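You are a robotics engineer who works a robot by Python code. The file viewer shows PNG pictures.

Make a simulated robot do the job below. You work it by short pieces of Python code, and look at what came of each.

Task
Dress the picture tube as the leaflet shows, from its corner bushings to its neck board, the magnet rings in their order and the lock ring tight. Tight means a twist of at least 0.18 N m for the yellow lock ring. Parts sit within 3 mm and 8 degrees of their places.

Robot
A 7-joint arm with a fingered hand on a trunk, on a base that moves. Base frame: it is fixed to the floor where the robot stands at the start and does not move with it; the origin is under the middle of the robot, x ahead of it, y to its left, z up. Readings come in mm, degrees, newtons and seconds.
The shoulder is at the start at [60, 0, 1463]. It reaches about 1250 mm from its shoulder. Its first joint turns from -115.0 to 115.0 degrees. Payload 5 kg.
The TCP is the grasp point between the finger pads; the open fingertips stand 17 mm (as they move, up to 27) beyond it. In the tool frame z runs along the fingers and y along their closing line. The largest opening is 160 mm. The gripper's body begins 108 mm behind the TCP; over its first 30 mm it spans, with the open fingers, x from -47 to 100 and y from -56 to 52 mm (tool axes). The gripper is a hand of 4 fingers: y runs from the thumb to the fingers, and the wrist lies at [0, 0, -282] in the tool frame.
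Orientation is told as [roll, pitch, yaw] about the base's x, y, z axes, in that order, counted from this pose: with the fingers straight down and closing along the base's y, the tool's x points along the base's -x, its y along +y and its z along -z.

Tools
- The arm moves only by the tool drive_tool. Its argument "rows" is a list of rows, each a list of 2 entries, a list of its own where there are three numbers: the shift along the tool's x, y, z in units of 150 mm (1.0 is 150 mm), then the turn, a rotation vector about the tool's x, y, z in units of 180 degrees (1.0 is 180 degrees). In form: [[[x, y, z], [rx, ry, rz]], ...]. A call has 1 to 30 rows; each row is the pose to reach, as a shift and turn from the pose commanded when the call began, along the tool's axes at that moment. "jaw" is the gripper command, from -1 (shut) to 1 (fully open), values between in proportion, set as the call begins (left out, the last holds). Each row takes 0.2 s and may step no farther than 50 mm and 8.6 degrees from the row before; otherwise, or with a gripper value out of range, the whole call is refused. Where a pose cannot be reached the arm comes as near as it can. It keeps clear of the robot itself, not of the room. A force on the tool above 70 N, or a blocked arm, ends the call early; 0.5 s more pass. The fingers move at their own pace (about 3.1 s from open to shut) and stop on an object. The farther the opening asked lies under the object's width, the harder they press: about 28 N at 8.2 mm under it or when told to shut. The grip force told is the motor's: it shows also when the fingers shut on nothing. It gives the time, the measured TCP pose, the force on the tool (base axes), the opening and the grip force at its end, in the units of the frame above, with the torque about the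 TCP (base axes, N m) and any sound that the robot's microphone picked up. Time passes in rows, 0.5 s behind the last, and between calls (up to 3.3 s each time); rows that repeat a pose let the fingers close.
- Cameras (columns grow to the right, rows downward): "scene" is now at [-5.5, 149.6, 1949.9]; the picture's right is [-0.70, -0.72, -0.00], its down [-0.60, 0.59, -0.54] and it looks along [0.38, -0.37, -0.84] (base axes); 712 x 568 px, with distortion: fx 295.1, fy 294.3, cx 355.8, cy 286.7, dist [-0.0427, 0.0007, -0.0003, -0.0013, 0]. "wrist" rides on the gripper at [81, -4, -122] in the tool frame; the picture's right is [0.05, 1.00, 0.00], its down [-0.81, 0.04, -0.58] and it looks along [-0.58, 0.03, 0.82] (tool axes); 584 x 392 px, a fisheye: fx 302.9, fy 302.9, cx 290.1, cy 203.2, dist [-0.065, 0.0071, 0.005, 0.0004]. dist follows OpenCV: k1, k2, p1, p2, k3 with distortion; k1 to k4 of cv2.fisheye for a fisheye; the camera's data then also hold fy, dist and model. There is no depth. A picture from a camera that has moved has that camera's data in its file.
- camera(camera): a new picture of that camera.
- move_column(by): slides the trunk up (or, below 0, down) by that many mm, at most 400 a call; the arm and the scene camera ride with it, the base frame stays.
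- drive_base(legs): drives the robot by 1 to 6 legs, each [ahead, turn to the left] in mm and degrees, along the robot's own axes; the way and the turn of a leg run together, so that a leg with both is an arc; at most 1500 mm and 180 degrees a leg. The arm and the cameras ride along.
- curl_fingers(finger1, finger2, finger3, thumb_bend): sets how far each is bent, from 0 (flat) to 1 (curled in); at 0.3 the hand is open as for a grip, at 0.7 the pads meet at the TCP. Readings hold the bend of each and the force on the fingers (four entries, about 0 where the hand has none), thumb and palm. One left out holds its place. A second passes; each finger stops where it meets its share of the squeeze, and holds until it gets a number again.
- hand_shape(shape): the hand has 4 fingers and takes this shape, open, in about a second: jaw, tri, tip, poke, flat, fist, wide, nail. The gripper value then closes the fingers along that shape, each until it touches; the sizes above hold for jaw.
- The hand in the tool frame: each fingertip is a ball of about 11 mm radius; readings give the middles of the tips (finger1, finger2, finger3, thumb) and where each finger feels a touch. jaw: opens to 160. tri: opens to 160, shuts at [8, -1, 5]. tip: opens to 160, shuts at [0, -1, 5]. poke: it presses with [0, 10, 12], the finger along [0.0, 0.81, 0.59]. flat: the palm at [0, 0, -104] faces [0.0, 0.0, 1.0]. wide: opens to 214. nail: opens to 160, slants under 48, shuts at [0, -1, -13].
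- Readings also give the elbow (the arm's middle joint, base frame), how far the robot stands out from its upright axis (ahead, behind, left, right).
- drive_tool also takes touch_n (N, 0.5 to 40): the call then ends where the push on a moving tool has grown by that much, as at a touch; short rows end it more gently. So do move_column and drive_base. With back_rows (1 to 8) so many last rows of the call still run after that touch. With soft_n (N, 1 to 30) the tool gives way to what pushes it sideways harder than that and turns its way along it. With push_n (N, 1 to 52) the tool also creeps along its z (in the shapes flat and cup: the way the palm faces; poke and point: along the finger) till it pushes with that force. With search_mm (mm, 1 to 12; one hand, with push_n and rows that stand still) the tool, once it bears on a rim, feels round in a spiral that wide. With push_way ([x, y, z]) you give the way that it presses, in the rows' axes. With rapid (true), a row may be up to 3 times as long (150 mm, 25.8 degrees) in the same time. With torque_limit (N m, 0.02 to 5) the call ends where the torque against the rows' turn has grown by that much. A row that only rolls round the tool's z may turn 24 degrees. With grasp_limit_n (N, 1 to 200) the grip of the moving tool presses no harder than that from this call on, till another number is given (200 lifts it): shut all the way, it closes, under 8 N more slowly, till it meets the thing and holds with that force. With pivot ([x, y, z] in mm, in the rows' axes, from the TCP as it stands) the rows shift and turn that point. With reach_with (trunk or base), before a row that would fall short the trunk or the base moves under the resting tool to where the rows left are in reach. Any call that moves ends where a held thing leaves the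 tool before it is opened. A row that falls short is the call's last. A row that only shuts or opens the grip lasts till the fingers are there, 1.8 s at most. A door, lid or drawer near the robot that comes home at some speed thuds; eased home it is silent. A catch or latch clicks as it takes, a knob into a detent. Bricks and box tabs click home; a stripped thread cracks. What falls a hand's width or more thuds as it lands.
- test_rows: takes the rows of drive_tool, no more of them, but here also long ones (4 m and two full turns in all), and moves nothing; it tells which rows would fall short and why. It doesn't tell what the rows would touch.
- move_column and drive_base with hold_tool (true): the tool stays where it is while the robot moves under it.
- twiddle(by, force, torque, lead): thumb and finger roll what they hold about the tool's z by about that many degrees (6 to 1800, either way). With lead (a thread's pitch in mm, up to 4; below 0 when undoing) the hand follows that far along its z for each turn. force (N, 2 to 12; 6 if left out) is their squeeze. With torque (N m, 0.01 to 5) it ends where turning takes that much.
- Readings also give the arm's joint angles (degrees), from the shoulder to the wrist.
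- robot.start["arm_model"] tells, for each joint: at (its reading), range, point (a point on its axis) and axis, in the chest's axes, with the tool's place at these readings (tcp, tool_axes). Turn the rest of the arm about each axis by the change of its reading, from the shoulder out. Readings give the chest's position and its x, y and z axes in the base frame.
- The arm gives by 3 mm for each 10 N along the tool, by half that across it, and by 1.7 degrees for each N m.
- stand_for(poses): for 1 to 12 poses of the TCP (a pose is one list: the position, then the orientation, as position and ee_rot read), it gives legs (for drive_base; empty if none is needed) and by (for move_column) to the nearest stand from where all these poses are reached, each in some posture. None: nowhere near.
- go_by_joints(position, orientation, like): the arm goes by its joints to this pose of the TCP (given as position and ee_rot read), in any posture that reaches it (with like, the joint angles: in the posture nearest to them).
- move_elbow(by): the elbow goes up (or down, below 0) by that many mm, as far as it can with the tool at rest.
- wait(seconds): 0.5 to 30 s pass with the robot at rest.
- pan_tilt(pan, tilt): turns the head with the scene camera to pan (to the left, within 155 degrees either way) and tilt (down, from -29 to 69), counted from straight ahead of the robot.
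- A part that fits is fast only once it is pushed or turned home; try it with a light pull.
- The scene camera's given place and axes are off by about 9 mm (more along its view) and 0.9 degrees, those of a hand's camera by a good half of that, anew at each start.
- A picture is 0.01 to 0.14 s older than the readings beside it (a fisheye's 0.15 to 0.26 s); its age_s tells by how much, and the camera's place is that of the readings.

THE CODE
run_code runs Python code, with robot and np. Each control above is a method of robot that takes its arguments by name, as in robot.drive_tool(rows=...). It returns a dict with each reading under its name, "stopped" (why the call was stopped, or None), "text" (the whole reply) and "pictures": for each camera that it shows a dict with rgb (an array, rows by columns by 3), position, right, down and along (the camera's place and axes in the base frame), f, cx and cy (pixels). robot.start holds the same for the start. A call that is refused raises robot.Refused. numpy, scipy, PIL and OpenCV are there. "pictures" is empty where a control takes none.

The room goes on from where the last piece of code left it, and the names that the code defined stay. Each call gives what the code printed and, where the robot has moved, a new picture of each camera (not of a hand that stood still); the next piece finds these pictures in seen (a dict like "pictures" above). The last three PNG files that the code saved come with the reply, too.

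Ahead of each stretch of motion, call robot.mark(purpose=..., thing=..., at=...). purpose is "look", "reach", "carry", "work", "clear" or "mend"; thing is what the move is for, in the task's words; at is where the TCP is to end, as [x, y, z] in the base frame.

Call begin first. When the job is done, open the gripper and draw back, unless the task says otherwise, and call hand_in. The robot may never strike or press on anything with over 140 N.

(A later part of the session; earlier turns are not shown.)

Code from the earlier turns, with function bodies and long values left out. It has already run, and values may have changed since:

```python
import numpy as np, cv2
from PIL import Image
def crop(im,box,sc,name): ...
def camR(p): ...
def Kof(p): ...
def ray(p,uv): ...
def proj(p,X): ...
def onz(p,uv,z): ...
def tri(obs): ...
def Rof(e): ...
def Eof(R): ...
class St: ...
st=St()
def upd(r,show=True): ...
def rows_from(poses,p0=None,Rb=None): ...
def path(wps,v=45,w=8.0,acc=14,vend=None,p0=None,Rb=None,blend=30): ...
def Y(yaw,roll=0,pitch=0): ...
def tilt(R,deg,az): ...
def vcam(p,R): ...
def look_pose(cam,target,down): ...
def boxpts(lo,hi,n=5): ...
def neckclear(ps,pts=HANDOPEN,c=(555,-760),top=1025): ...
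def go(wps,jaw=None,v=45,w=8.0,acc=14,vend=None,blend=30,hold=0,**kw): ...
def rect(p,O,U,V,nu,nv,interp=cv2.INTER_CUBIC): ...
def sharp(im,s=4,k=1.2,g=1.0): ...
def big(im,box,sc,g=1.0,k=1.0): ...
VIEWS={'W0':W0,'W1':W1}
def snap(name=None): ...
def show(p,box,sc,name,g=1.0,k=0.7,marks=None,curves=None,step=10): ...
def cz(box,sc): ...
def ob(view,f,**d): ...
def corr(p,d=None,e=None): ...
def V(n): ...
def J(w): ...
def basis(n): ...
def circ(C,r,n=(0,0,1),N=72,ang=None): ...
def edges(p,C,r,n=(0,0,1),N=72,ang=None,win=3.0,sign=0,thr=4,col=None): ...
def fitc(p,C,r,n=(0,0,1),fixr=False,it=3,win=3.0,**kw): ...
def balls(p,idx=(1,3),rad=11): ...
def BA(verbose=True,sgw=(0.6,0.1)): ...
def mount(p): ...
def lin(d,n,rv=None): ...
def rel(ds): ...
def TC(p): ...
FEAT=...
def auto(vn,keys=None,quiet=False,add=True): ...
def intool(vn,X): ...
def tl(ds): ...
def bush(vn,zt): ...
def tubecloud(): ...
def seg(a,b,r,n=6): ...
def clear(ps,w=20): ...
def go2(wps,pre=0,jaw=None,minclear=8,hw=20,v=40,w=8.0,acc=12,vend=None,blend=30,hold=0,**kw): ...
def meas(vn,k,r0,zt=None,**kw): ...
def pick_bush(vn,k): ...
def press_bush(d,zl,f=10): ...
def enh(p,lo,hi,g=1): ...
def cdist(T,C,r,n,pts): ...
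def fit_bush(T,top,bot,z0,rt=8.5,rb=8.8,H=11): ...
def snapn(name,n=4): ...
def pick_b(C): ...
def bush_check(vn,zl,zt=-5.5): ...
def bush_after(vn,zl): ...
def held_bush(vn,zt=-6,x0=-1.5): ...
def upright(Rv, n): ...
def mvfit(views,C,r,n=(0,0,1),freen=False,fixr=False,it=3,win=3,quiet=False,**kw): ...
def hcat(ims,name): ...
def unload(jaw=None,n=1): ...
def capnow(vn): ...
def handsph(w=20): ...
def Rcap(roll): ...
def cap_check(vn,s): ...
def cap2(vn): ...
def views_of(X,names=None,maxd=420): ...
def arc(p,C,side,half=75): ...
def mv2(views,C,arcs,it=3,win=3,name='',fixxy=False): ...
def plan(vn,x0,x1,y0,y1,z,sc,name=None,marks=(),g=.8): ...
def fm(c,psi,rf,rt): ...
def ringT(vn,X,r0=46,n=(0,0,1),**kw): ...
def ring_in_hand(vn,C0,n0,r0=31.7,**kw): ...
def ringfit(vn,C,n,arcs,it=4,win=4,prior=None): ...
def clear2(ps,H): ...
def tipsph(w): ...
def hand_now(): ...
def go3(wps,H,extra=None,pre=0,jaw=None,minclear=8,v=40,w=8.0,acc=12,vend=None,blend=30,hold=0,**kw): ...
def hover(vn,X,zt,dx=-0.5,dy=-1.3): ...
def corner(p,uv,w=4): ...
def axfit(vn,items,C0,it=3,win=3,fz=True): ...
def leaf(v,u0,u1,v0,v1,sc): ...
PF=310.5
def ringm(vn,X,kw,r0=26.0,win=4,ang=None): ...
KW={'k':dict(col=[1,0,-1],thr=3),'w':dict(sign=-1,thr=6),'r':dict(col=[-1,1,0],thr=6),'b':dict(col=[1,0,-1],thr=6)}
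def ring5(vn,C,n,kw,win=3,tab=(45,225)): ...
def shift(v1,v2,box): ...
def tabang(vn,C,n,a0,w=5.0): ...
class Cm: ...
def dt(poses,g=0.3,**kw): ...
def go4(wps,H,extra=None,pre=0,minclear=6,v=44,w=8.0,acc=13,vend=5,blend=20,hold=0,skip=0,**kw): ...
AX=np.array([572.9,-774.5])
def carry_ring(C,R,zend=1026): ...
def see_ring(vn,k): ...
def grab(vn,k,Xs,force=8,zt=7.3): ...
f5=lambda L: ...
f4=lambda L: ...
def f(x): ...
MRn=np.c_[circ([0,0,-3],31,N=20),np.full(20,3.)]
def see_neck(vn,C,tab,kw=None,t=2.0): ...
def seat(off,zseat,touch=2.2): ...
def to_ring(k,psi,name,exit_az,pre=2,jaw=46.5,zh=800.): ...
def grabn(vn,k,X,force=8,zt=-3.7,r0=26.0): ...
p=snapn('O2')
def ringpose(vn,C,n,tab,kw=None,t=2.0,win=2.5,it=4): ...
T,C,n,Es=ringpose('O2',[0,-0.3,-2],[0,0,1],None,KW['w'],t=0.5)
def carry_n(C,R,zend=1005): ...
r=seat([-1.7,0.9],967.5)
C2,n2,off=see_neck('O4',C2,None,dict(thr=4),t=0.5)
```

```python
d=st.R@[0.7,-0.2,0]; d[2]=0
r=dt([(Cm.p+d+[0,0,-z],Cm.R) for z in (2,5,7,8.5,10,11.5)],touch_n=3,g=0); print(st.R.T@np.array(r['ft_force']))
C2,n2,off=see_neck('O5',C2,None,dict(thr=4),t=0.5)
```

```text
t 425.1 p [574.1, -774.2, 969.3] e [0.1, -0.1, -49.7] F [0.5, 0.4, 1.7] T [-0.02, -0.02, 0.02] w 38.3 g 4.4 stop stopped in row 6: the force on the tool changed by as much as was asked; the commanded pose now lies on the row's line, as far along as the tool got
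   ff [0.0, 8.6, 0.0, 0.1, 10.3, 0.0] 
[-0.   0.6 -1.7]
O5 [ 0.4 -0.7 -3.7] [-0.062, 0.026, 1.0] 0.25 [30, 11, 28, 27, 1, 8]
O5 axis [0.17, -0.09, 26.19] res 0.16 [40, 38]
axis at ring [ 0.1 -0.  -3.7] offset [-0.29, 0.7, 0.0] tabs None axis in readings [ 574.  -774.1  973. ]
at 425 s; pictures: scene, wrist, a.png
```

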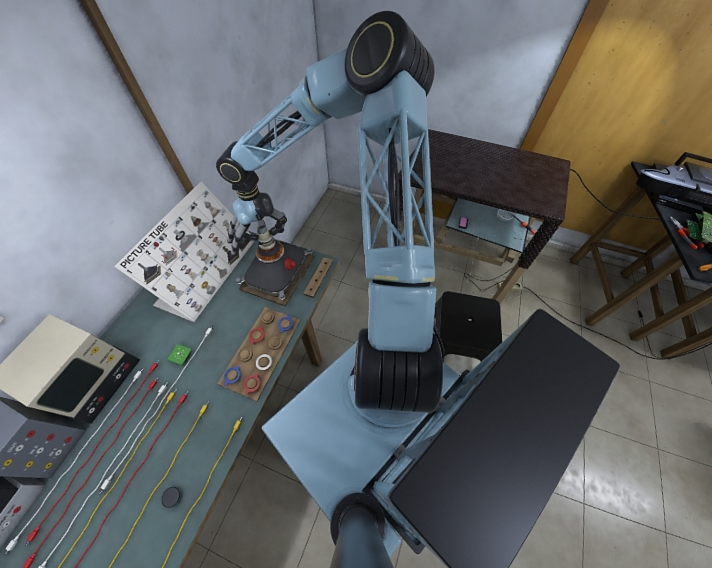

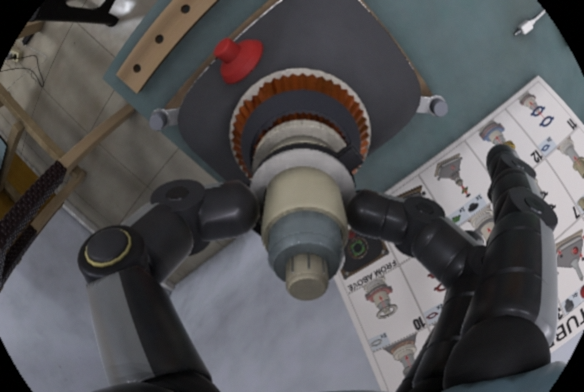

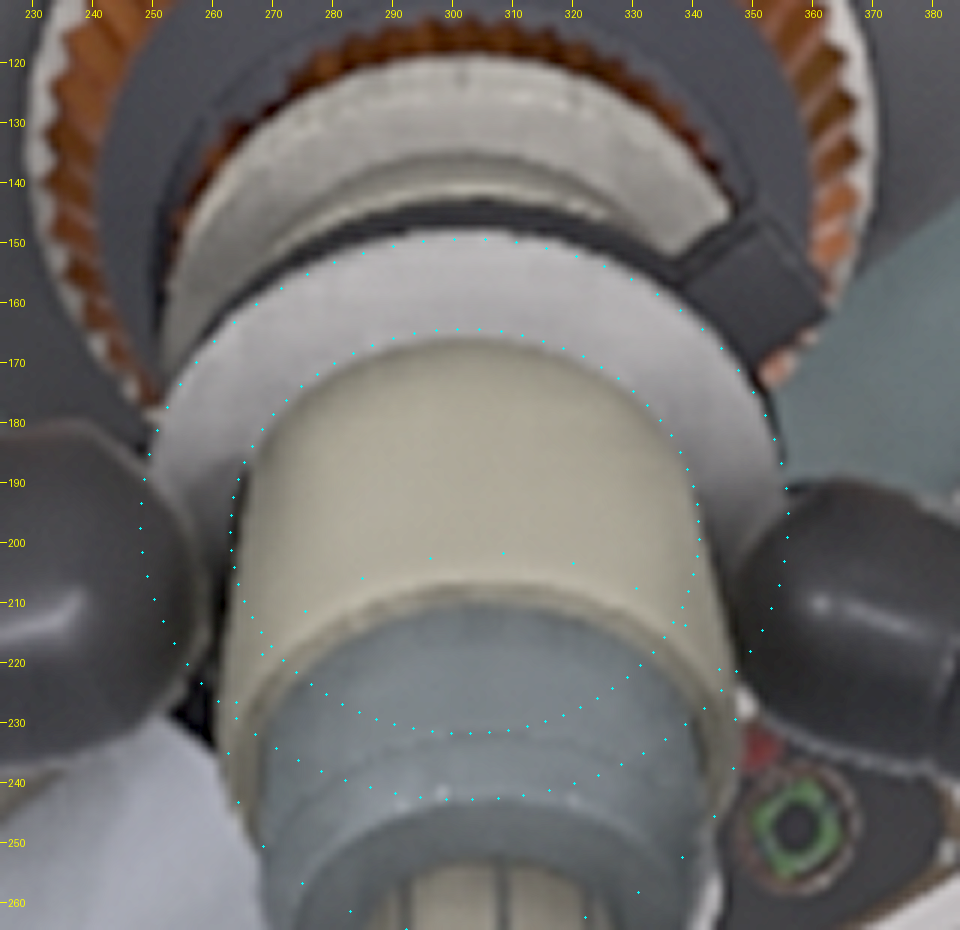

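```python
def snapn(name,n=3,skip=3):
    ims=[robot.camera(camera='wrist') for _ in range(skip)]
    p=snap(name); p['rgb']=np.mean([p['rgb'].astype(float)]+[robot.camera(camera='wrist')['pictures']['wrist']['rgb'].astype(float) for _ in range(n-1)],0).round().astype(np.uint8)
    p['early']=ims[0]['pictures']['wrist']['rgb']; return p
r=to_ring('r1',PF,'red magnet ring',130.5)
A,Xs=see_ring('P0','r1')
q=dict(VIEWS['P0']); q['rgb']=q['early']; VIEWS['tmp']=q; ringm('tmp',A,KW['r']); VIEWS.pop('tmp');
```

```text
[5.6, 7.6, 24.7, 42.8, 61.4, 88.1, 103.4] 61.4
t 429.0 p [527.5, -503.0, 799.5] e [0.1, 0.0, -49.7] F [1.0, 0.1, 0.2] T [-0.01, -0.01, -0.02] w 47.6 g 0.0 stop None
   ff [0.0, 0.0, 0.1, 0.0, 0.1, 0.1] 
[17.0, 52.7, 35.1, 128.6, -81.6, 27.5, 16.3] [[30.4, 120.9, -12.3], [0.4, 33.4, -12.4], [-29.0, 123.0, -12.2], [0.3, -37.1, -13.8]]
P0 ring [1.22, -1.03, 24.3] r 25.92 res 0.06 64 -> by size [0.98, -1.0, 24.74]
tmp ring [1.23, -1.02, 24.3] r 25.92 res 0.07 64 -> by size [0.98, -1.0, 24.75]
at 429 s; pictures: scene, wrist, a.png
```

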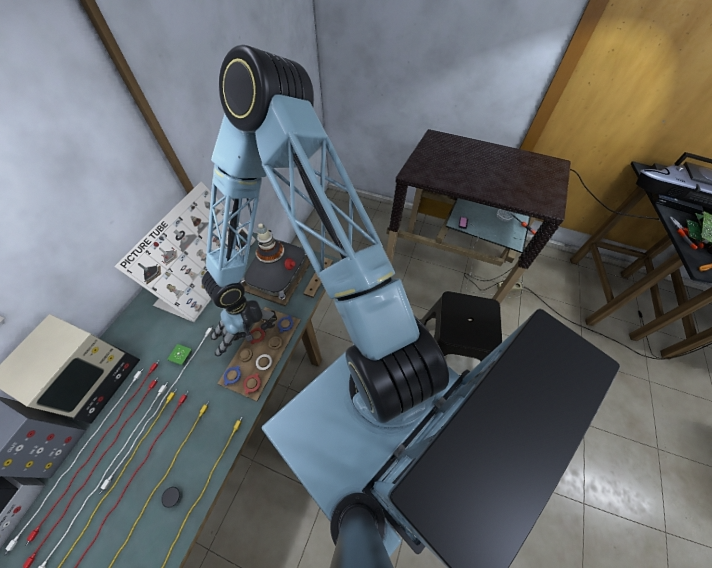

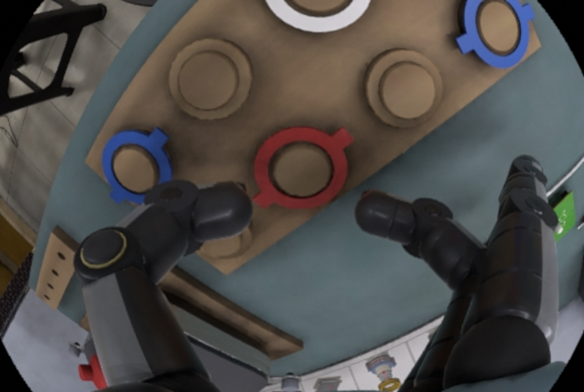

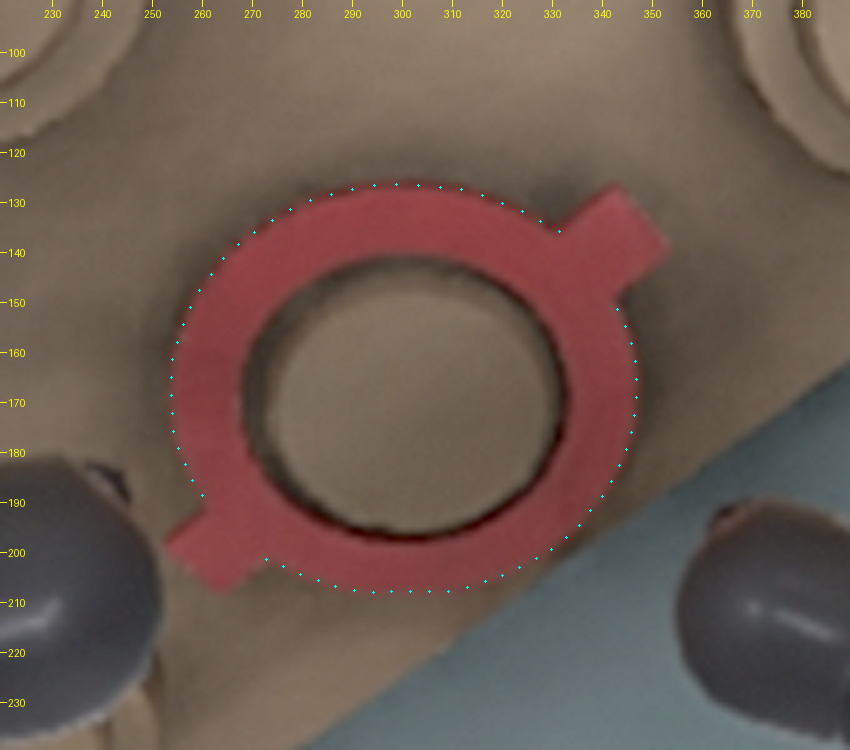

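```python
def grabn(vn,k,X,name,force=8,zt=-3.8,r0=26.0,tab=45):
    d=np.r_[X[:2]-[-0.5,-0.2],0]; D=X[2]-zt
    r=dt([(Cm.p+Cm.R@(d*f+[0,0,z]),Cm.R) for f,z in ((.7,8),(1,17),(1,D-3),(1,D))],g=0)
    p=snapn(vn+'a',skip=1); A,X1,E=ringm(vn+'a',[-0.5,-0.2,zt],KW[k[0]],r0=r0)
    e=X1-[-0.5,-0.2,zt]; e=e*[abs(e[0])>1.8,abs(e[1])>2,e[2]>1.5 or e[2]<-2.2]*0.6
    if np.linalg.norm(e)>0: dt([(Cm.p+Cm.R@e,Cm.R)],g=0)
    r=dt([(Cm.p,Cm.R)]*3,jaw=-1,grasp_limit_n=force,g=0); print(r['fingertips']); FEAT.pop(k,None)
    p=snapn(vn+'b',skip=1); ringm(vn+'b',[-0.5,0,zt],KW[k[0]],r0=r0)
    assert r['finger forces'][1]>1.5 and r['grip_width']>36
    robot.mark(purpose='carry',thing=name,at=[573,-774,972])
    r=dt([(Cm.p+[0,0,z],Cm.R) for z in (1.5,3.5,7,12)],g=0); print(r['fingertips'])
    p=snapn(vn,skip=1); T,C,n,Es=ringpose(vn,[0,-0.3,-3],[0,0,1],tab,KW[k[0]],t=2 if tab is not None else .5)
    if tab is not None: print('tabs',tabang(vn,C,n,tab))
    show(p,(225,130,385,270),6,'a.png',g=.7,curves=Es); return C,n
C,n=grabn('P1','r1',Xs,'red magnet ring')
```

```text
t 430.3 p [524.6, -502.4, 771.3] e [0.1, 0.0, -49.7] F [0.7, -0.5, -0.3] T [-0.01, 0.0, 0.02] w 47.7 g 0.0 stop None
   ff [0.1, 0.2, 0.0, 0.1, 0.2, 0.1] 
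P1a ring [-2.72, -0.02, -3.8] r 26.58 res 0.18 58 -> by size [-0.88, -0.2, -6.39]
t 430.8 p [525.0, -501.5, 772.0] e [0.1, -0.1, -49.7] F [0.2, -0.1, 0.3] T [-0.02, 0.04, 0.02] w 47.7 g 0.0 stop None
   ff [0.0, 0.1, 0.0, 0.0, 0.0, 0.0] 
t 432.1 p [525.0, -502.2, 772.8] e [0.1, -0.1, -49.6] F [0.5, 1.3, 3.5] T [0.0, -0.02, 0.02] w 39.9 g 5.4 stop None
   ff [0.0, 6.2, 0.0, 0.1, 4.8, 0.0] 
[[30.9, 111.6, -5.3], [-0.2, 28.9, -11.5], [-29.6, 109.9, -2.7], [-0.1, -34.0, -13.9]]
P1b ring [-1.05, -0.7, -3.8] r 26.07 res 0.12 48 -> by size [-0.82, -0.72, -4.13]
t 433.2 p [526.3, -502.9, 784.3] e [0.1, -0.1, -49.6] F [0.2, 0.2, -0.1] T [0.03, -0.05, 0.02] w 38.5 g 4.8 stop None
   ff [0.1, 5.6, 0.1, 0.1, 5.8, 0.1] 
[[30.6, 109.1, -2.9], [-0.2, 28.9, -11.5], [-29.6, 109.9, -2.7], [0.2, -32.9, -13.5]]
P1 [-2.1 -0.6 -2.7] [-0.002, -0.007, 1.0] 0.24 [30, 30, 30, 30, 30, 30]
tabs (np.float64(44.5), np.float64(85.9))
at 433 s; pictures: scene, wrist, a.png
```

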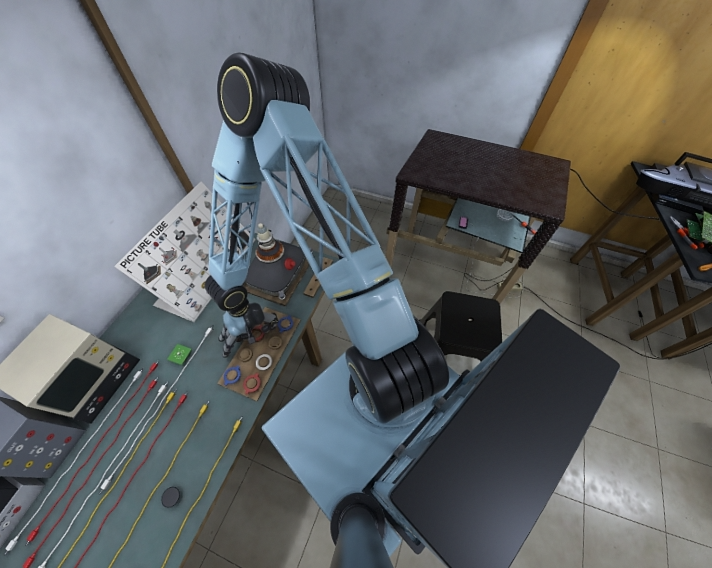

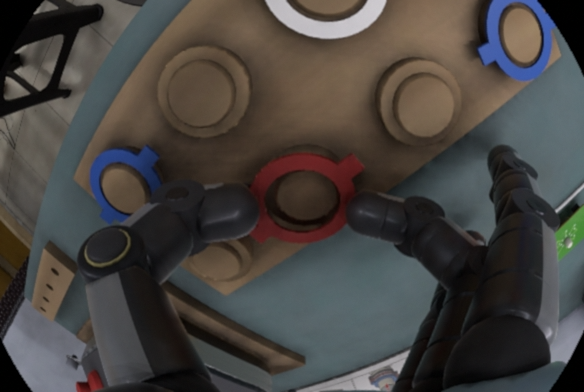

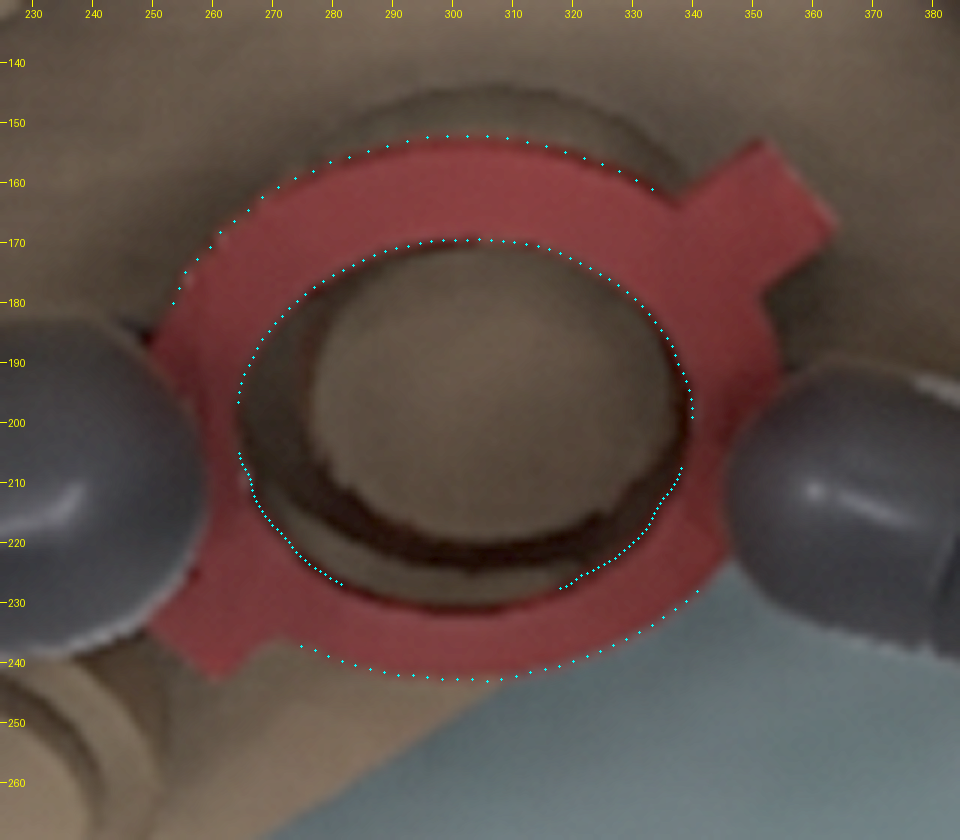

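```python
AX=np.array([573.2,-774.7])
r=carry_n(C+[0.4,0,0],Y(PF))
if not r['stopped']: C2,n2,off=see_neck('P2',C,45,KW['r'])
```

```text
rows 15 clear (np.float64(26.2), 11, [0.0, -32.0, -14.0, 13.0]) (np.float64(18.9), 22, [-25.0, -18.0, -3.0, 3.0])
t 436.7 p [571.8, -772.9, 1004.4] e [0.1, -0.1, -49.6] F [-0.1, 1.0, -0.5] T [0.01, -0.02, 0.02] w 38.3 g 4.9 stop None
   ff [0.0, 6.4, 0.0, 0.0, 6.8, 0.0] 
[48.6, 47.8, 56.4, 106.0, -49.1, 54.5, -39.8] [[30.6, 109.1, -2.9], [-0.2, 28.9, -11.5], [-29.6, 109.9, -2.7], [0.2, -32.9, -13.5]]
P2 [-1.5 -0.8 -3.7] [0.013, -0.018, 1.0] 0.24 [30, 30, 30, 30, 18, 30]
P2 axis [-2.7, -0.54, 62.64] res 0.16 [40, 36]
axis at ring [-2.8 -0.4 -3.7] offset [-1.28, 0.37, -0.0] tabs (np.float64(44.75), np.float64(85.7)) axis in readings [ 573.3 -775.3 1008.1]
at 437 s; pictures: scene, wrist, a.png
```

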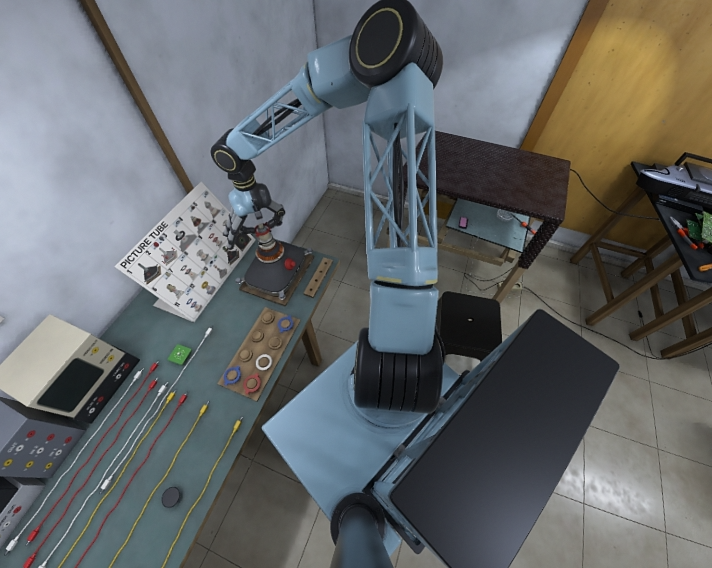

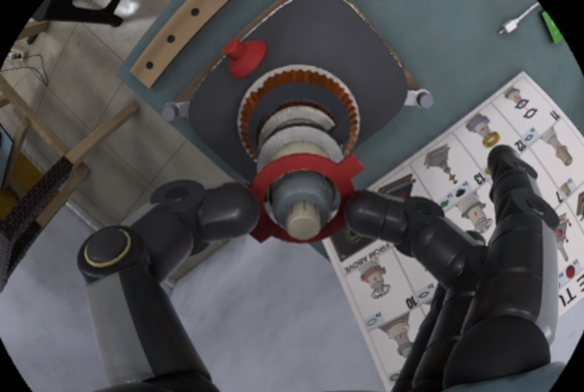

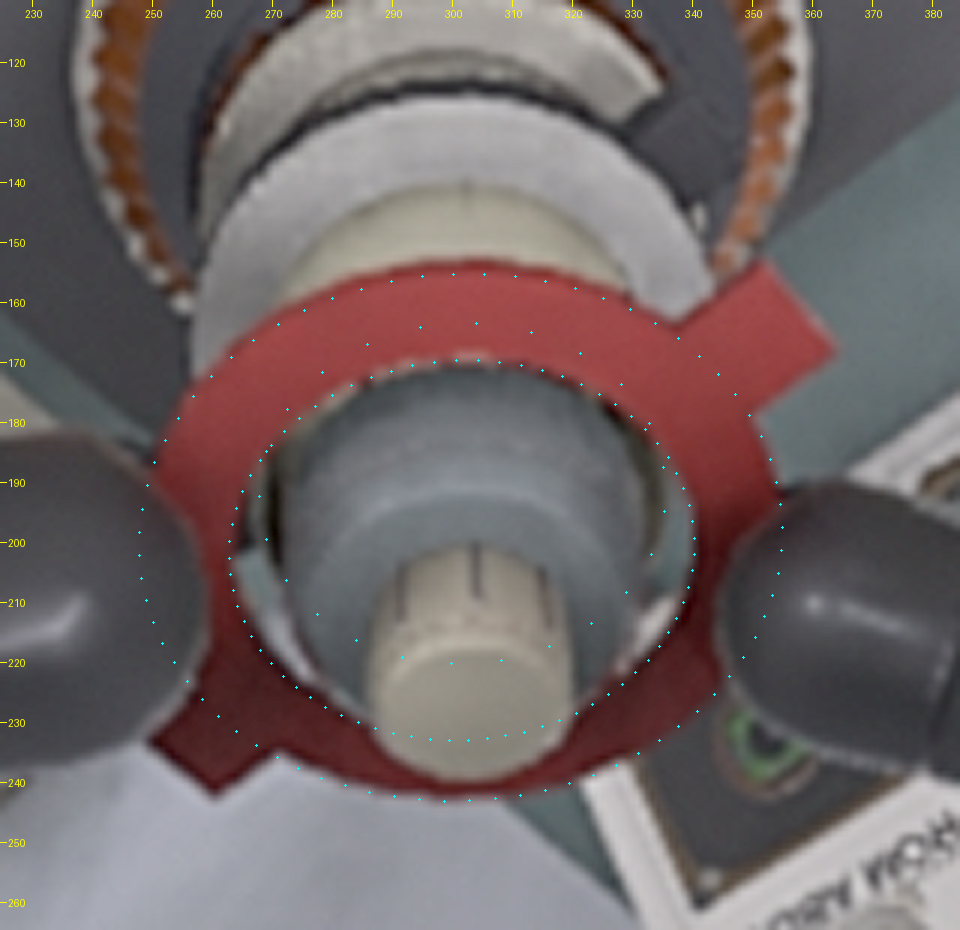

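```python
r=seat([-0.8,0.25],972,touch=3); print(st.R.T@np.array(r['ft_force']))
C2,n2,off=see_neck('P3',C2,45,KW['r'])
```

```text
t 439.9 p [573.7, -773.2, 970.0] e [0.1, -0.1, -49.6] F [-0.7, 0.1, 1.7] T [-0.03, -0.01, 0.0] w 38.3 g 4.7 stop stopped in row 12: the force on the tool changed by as much as was asked; the commanded pose now lies on the row's line, as far along as the tool got
   ff [0.0, 8.9, 0.0, 0.1, 8.7, 0.0] 
[ 0.5 -0.5 -1.7]
P3 [-2.  -0.7 -2.3] [0.016, 0.006, 1.0] 0.07 [30, 0, 28, 29, 0, 0]
P3 axis [-1.29, -0.55, 27.74] res 0.15 [40, 37]
axis at ring [-1.3 -0.5 -2.3] offset [0.67, 0.17, -0.0] tabs (np.float64(43.75), np.float64(86.6)) axis in readings [ 574.2 -774.5  972.3]
at 440 s; pictures: scene, wrist, a.png
```

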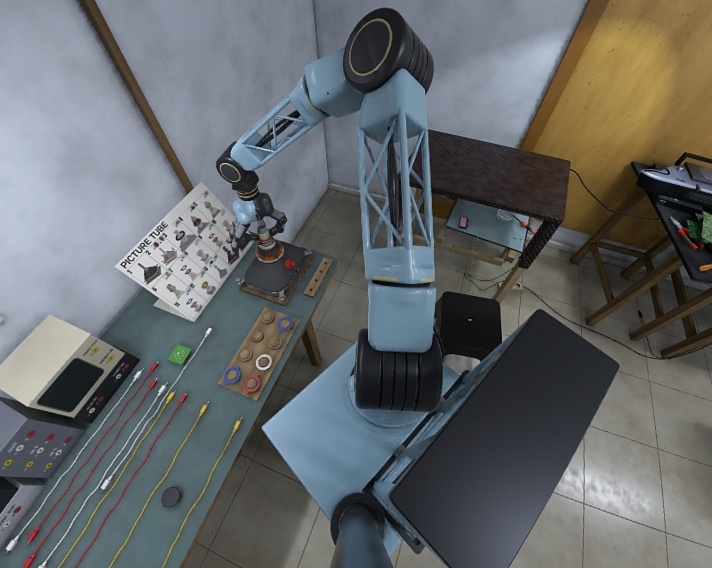

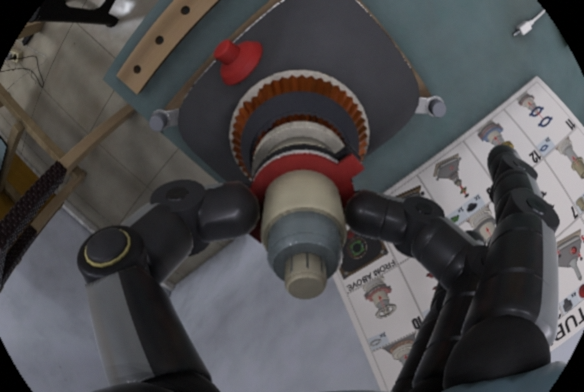

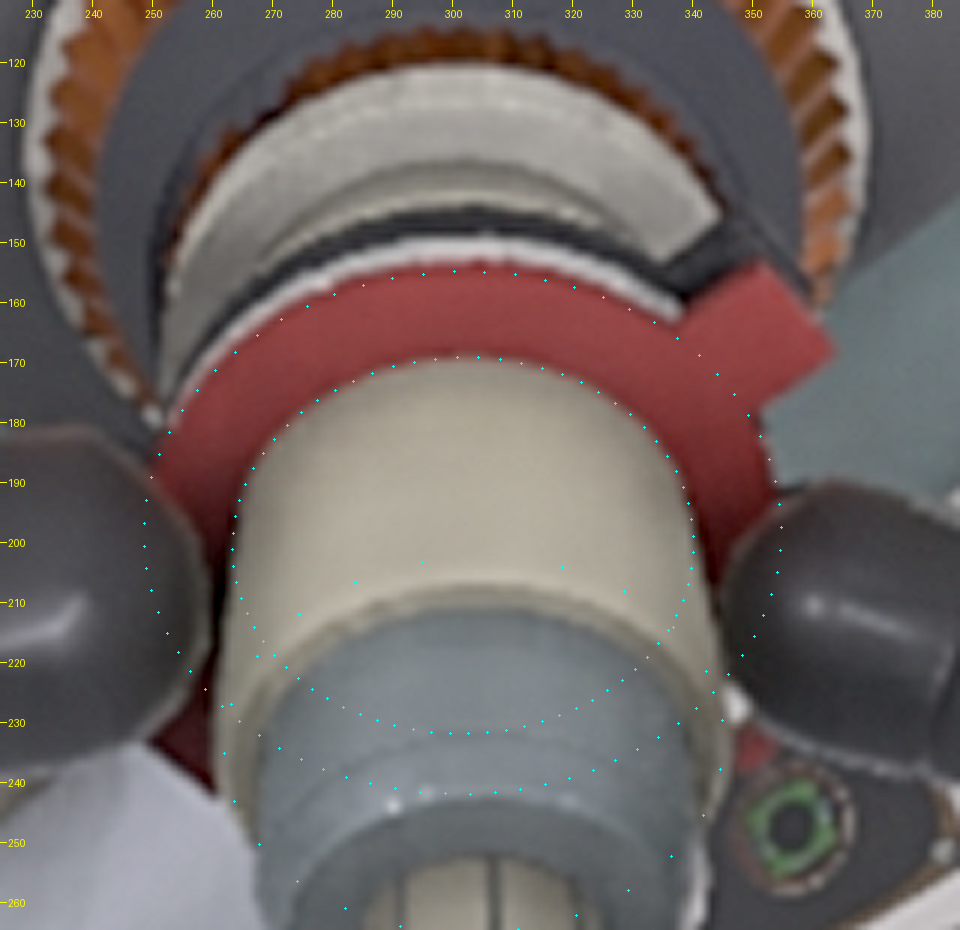

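```python
r=to_ring('r2',PF,'red magnet ring',130.5)
A,Xs=see_ring('Q0','r2')
```

```text
[5.4, 8.2, 26.9, 51.1, 78.1, 110.9, 135.7] 78.1
t 444.5 p [466.5, -349.1, 799.7] e [0.1, -0.1, -49.6] F [-0.2, -0.5, 0.0] T [0.06, 0.02, 0.04] w 48.0 g 0.1 stop None
   ff [0.0, 0.1, 0.0, 0.1, 0.0, 0.0] 
[-0.4, 51.9, 35.1, 138.6, -99.6, 27.3, 54.3] [[29.6, 123.4, -14.9], [1.0, 33.8, -12.2], [-30.2, 124.3, -14.2], [0.9, -36.5, -13.6]]
Q0 ring [-1.45, -0.23, 22.14] r 25.92 res 0.12 63 -> by size [-1.71, -0.2, 22.6]
at 445 s; pictures: scene, wrist, a.png
```

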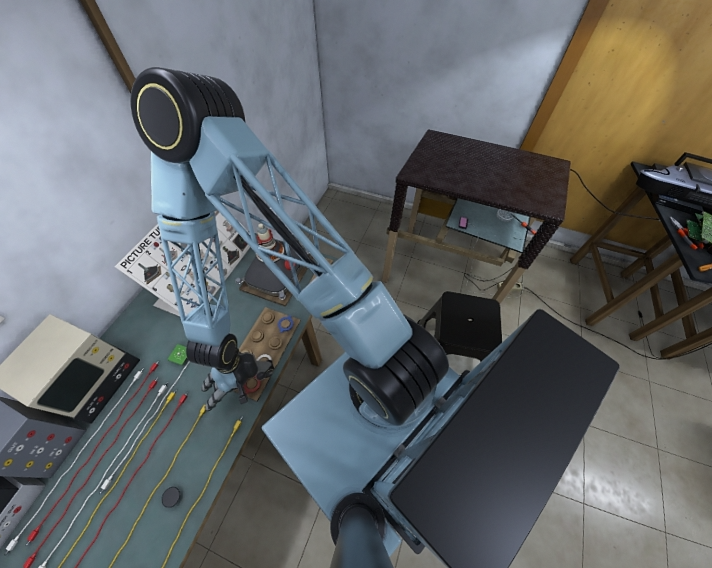

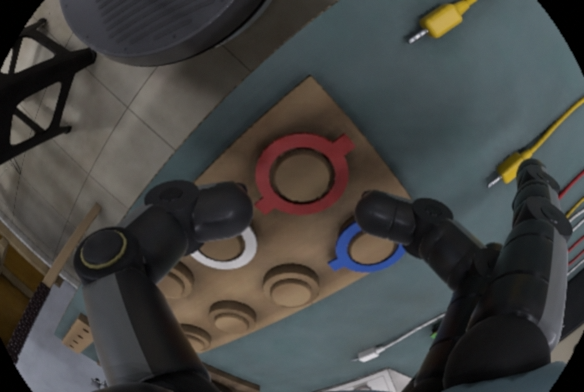

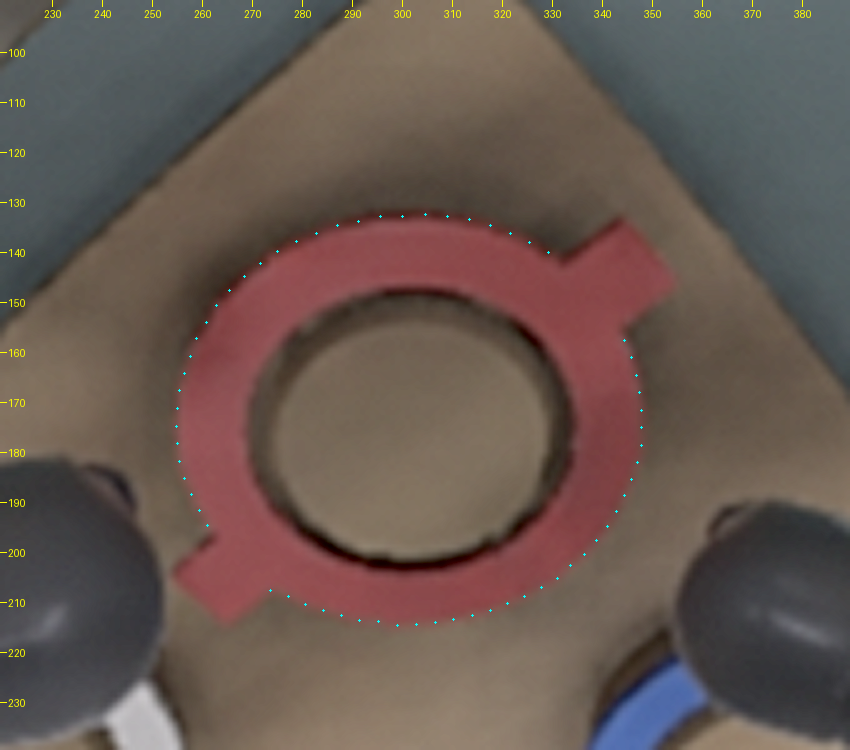

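```python
C,n=grabn('Q1','r2',(A+Xs)/2,'red magnet ring',zt=-3.6)
```

```text
t 445.8 p [466.8, -349.9, 773.6] e [0.1, -0.1, -49.6] F [-0.3, -0.3, -0.8] T [-0.01, 0.03, -0.02] w 48.0 g 0.2 stop None
   ff [0.0, 0.0, 0.1, 0.1, 0.0, 0.1] 
Q1a ring [0.9, 0.76, -3.6] r 25.97 res 0.14 60 -> by size [0.82, 0.77, -3.48]
t 447.3 p [467.8, -349.6, 774.9] e [0.1, -0.2, -49.6] F [-0.4, -0.5, 2.4] T [0.0, 0.0, 0.02] w 39.1 g 4.5 stop None
   ff [0.0, 7.0, 0.0, 0.1, 7.9, 0.1] 
[[29.9, 108.7, -3.7], [-0.1, 29.8, -12.3], [-29.9, 110.7, -4.0], [-0.6, -32.0, -12.8]]
Q1b ring [0.91, 0.03, -3.6] r 25.89 res 0.11 48 -> by size [0.58, 0.06, -3.12]
t 448.5 p [467.9, -350.6, 785.1] e [0.1, -0.2, -49.6] F [0.3, 0.0, 0.1] T [0.01, 0.01, 0.01] w 38.3 g 5.2 stop None
   ff [0.1, 7.1, 0.0, 0.0, 5.5, 0.0] 
[[29.6, 108.8, -2.4], [-0.1, 29.8, -12.3], [-29.7, 107.6, -2.5], [0.1, -31.9, -13.7]]
Q1 [-0.6  1.7 -1.7] [0.001, -0.046, 1.0] 0.28 [30, 30, 30, 26, 20, 30]
tabs (np.float64(46.25), np.float64(84.2))
at 449 s; pictures: scene, wrist, a.png
```

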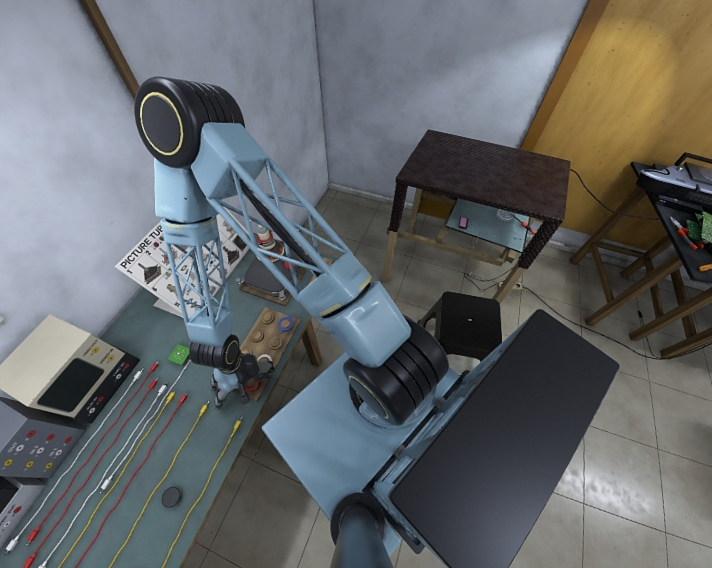

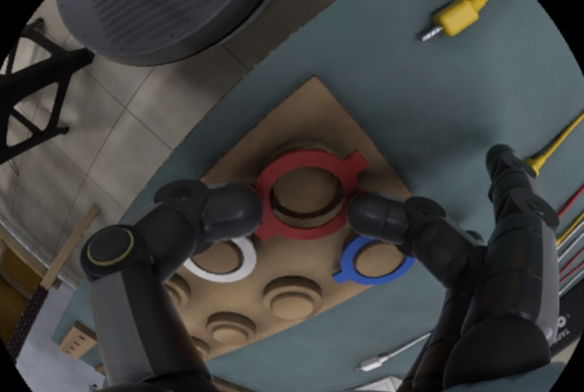

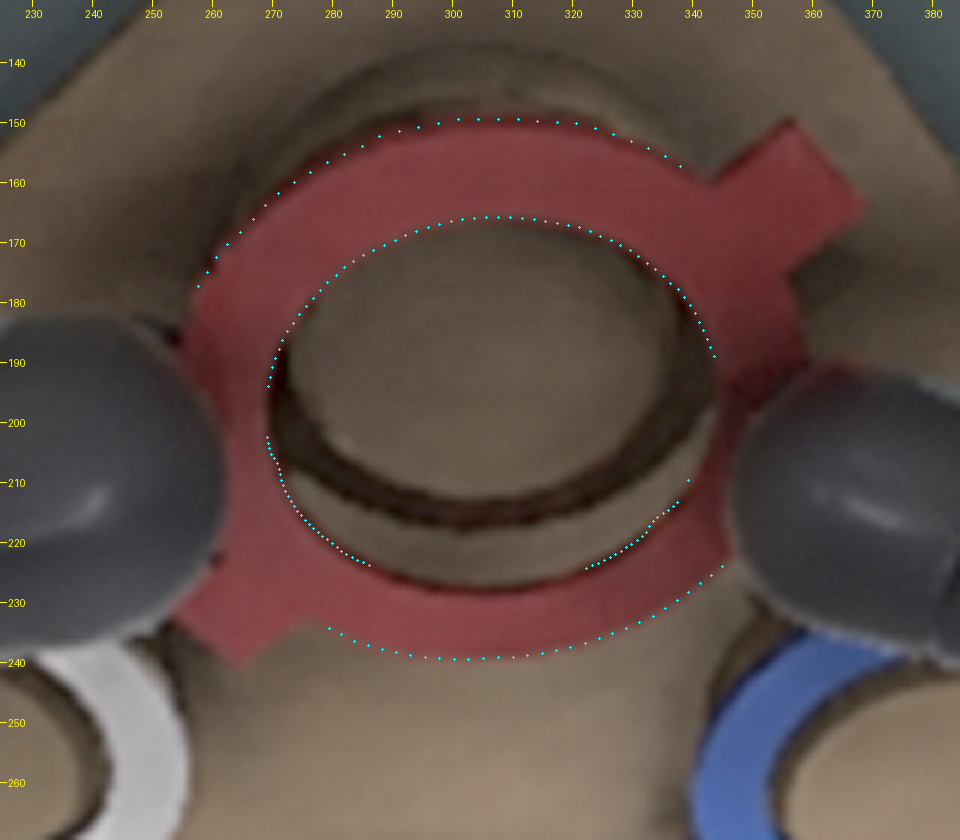

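```python
p=snapn('Q2'); T,C,n,Es=ringpose('Q2',C,n,45,KW['r'])
W=Image.new('RGB',(1500,1000))
for i,v in enumerate(('P1','Q1b','Q2')):
    W.paste(show(VIEWS[v],(325,165,385,230),8,None,g=.45),(i*500,0)); W.paste(show(VIEWS[v],(225,165,285,225),8,None,g=.45),(i*500,520))
W.save('a.png')
```

```text
Q2 [-0.6  1.7 -1.8] [0.002, -0.045, 1.0] 0.25 [30, 30, 30, 27, 22, 30]
at 449 s; pictures: a.png
```

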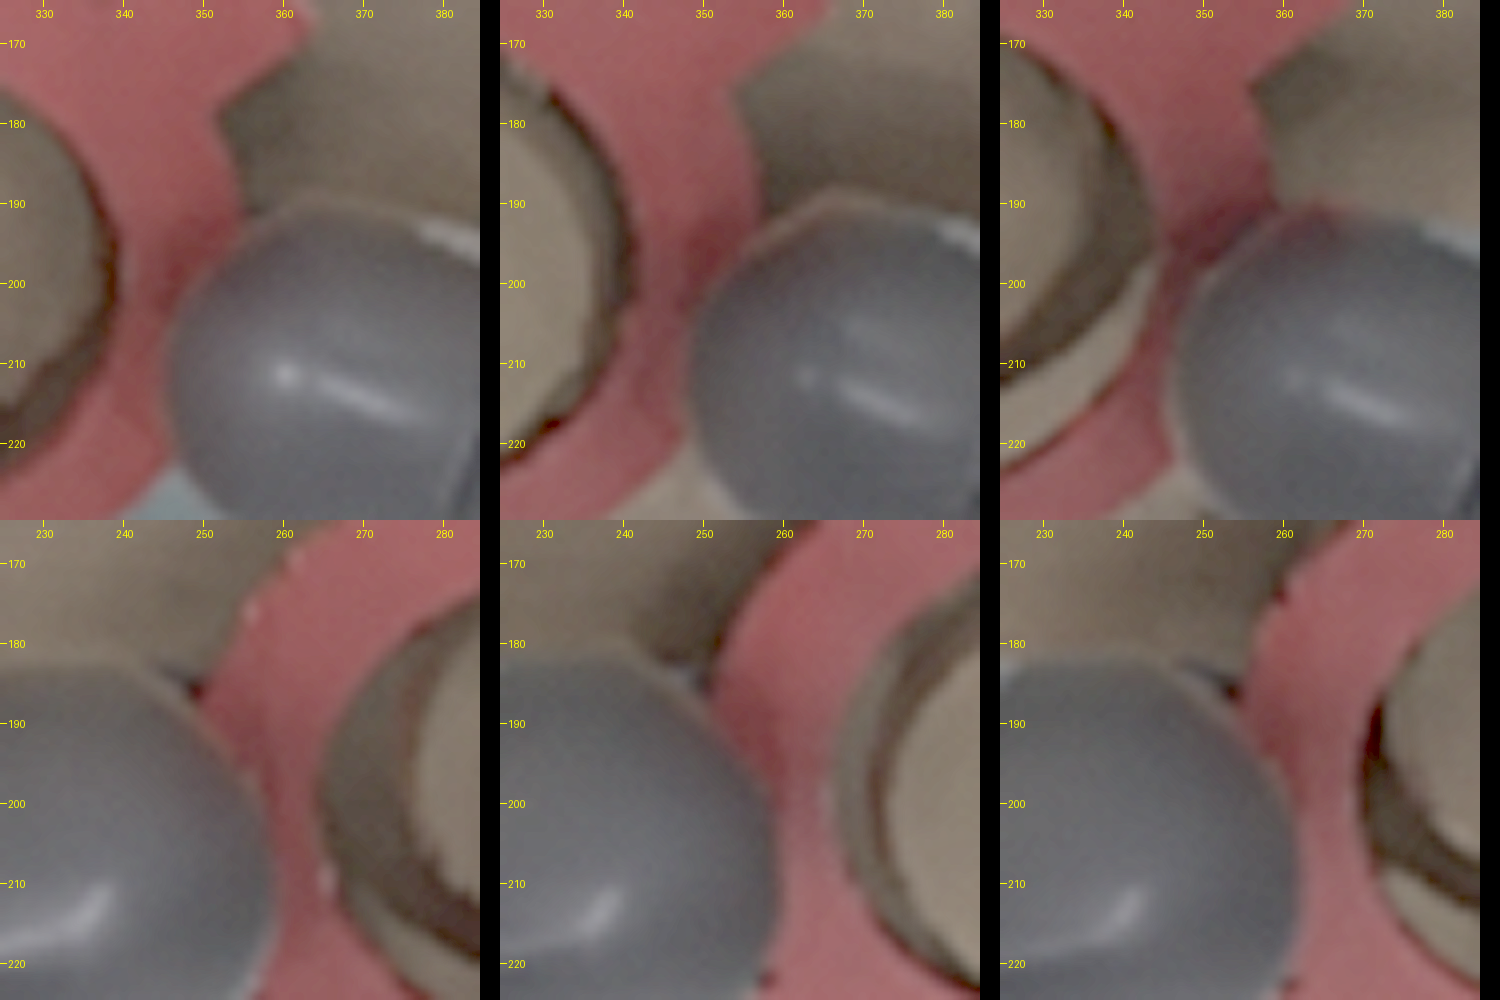

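```python
robot.mark(purpose='mend',thing='red magnet ring',at=[467,-350,773])
d=st.R@[0,0.6,0]
r=dt([(Cm.p+d+[0,0,-z],Cm.R) for z in (5,8.5,10.5)],g=0)
r=dt([(Cm.p,Cm.R)]*2+[(Cm.p+[0,0,-2.6],Cm.R)],jaw=J(46.5),g=0)
p=snapn('Q3',skip=1); A,X1,E=ringm('Q3',[-0.5,-0.2,-4.5],KW['r'])
show(p,(225,130,385,270),6,'a.png',g=.7,curves=[E])
```

```text
t 449.5 p [467.2, -350.4, 775.3] e [0.1, -0.1, -49.6] F [-0.6, 0.3, 1.1] T [-0.01, 0.02, -0.03] w 38.3 g 5.1 stop None
   ff [0.0, 8.0, 0.1, 0.0, 6.0, 0.1] 
t 451.2 p [468.8, -349.1, 774.5] e [0.1, -0.1, -49.6] F [-0.2, 1.2, -0.6] T [0.0, 0.01, -0.02] w 47.8 g 0.1 stop None
   ff [0.0, 0.0, 0.0, 0.1, 0.1, 0.0] 
Q3 ring [0.53, 1.19, -4.5] r 25.9 res 0.14 60 -> by size [0.22, 1.22, -4.04]
at 451 s; pictures: scene, wrist, a.png
```

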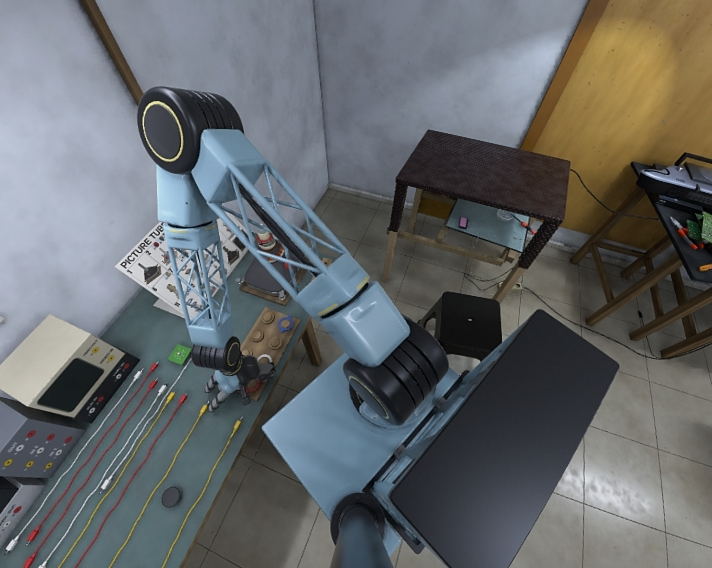

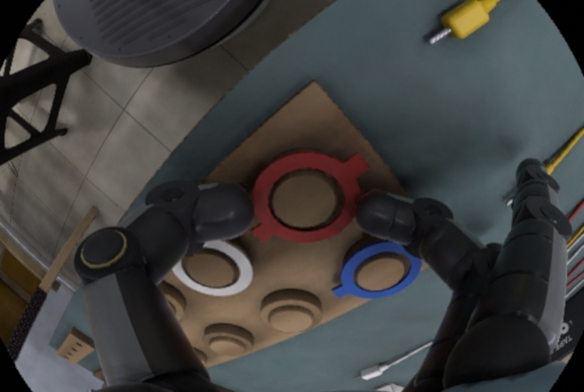

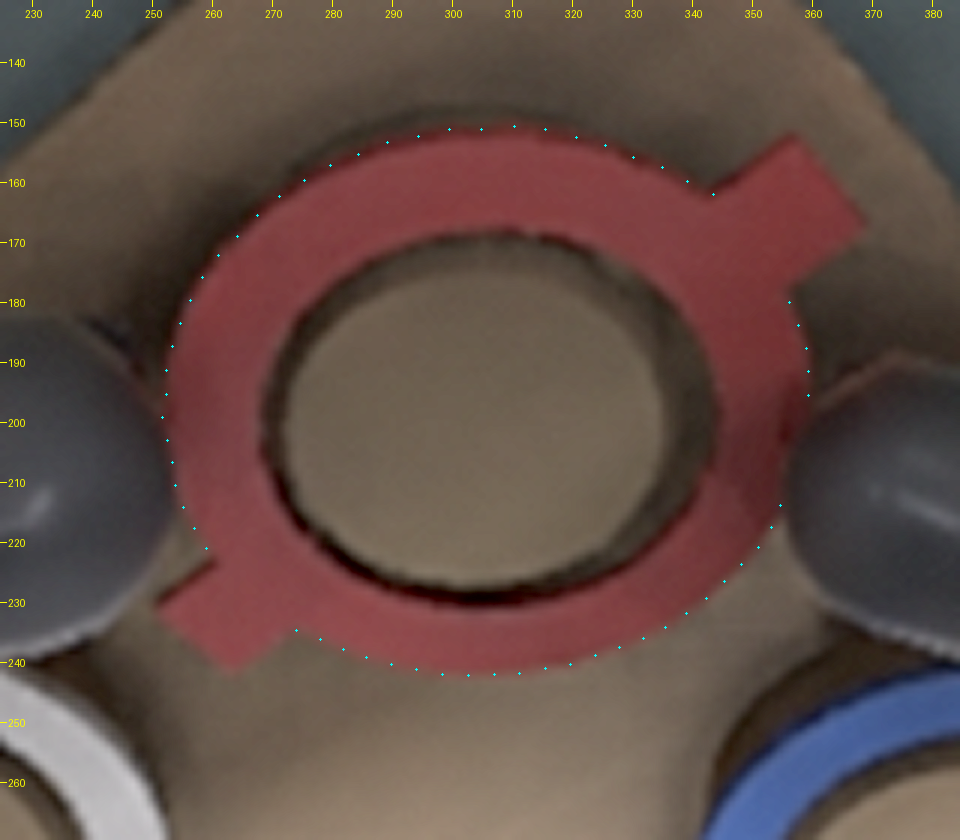

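```python
r=dt([(Cm.p+Cm.R@[0.3,0.6,1.1],Cm.R)]*4,jaw=-1,grasp_limit_n=8,g=0); print(r['fingertips'])
p=snapn('Q4',skip=1); ringm('Q4',[-0.5,0,-4.5],KW['r'])
robot.mark(purpose='carry',thing='red magnet ring',at=[573,-774,972])
r=dt([(Cm.p+[0,0,z],Cm.R) for z in (1.5,3.5,7,12)],g=0); print(r['fingertips'])
p=snapn('Q5',skip=1); T,C,n,Es=ringpose('Q5',[0,0,-3],[0,0,1],45,KW['r']); print(tabang('Q5',C,n,45))
show(p,(225,130,385,270),6,'a.png',g=.55,curves=Es)
```

```text
t 452.5 p [469.0, -349.0, 774.5] e [0.0, -0.1, -49.6] F [-0.6, -0.2, 4.7] T [-0.02, -0.01, -0.02] w 39.9 g 5.2 stop None
   ff [0.0, 6.1, 0.1, 0.0, 6.1, 0.1] 
[[30.0, 114.5, -6.2], [0.2, 29.0, -13.2], [-29.9, 111.9, -4.4], [-0.5, -33.8, -12.8]]
Q4 ring [0.32, -1.09, -4.5] r 25.94 res 0.13 48 -> by size [0.12, -1.08, -4.21]
t 453.7 p [468.9, -349.2, 782.9] e [0.2, -0.1, -49.6] F [0.3, -0.9, 0.0] T [-0.01, 0.01, -0.02] w 36.4 g 5.3 stop None
   ff [0.0, 6.4, 0.0, 0.1, 6.9, 0.1] 
[[30.2, 112.7, -5.4], [0.2, 27.3, -11.9], [-29.8, 107.5, -1.8], [0.0, -32.7, -14.2]]
Q5 [-0.5 -0.2 -3.1] [0.006, -0.039, 1.0] 0.29 [30, 30, 30, 26, 23, 30]
(np.float64(45.25), np.float64(85.2))
at 454 s; pictures: scene, wrist, a.png
```

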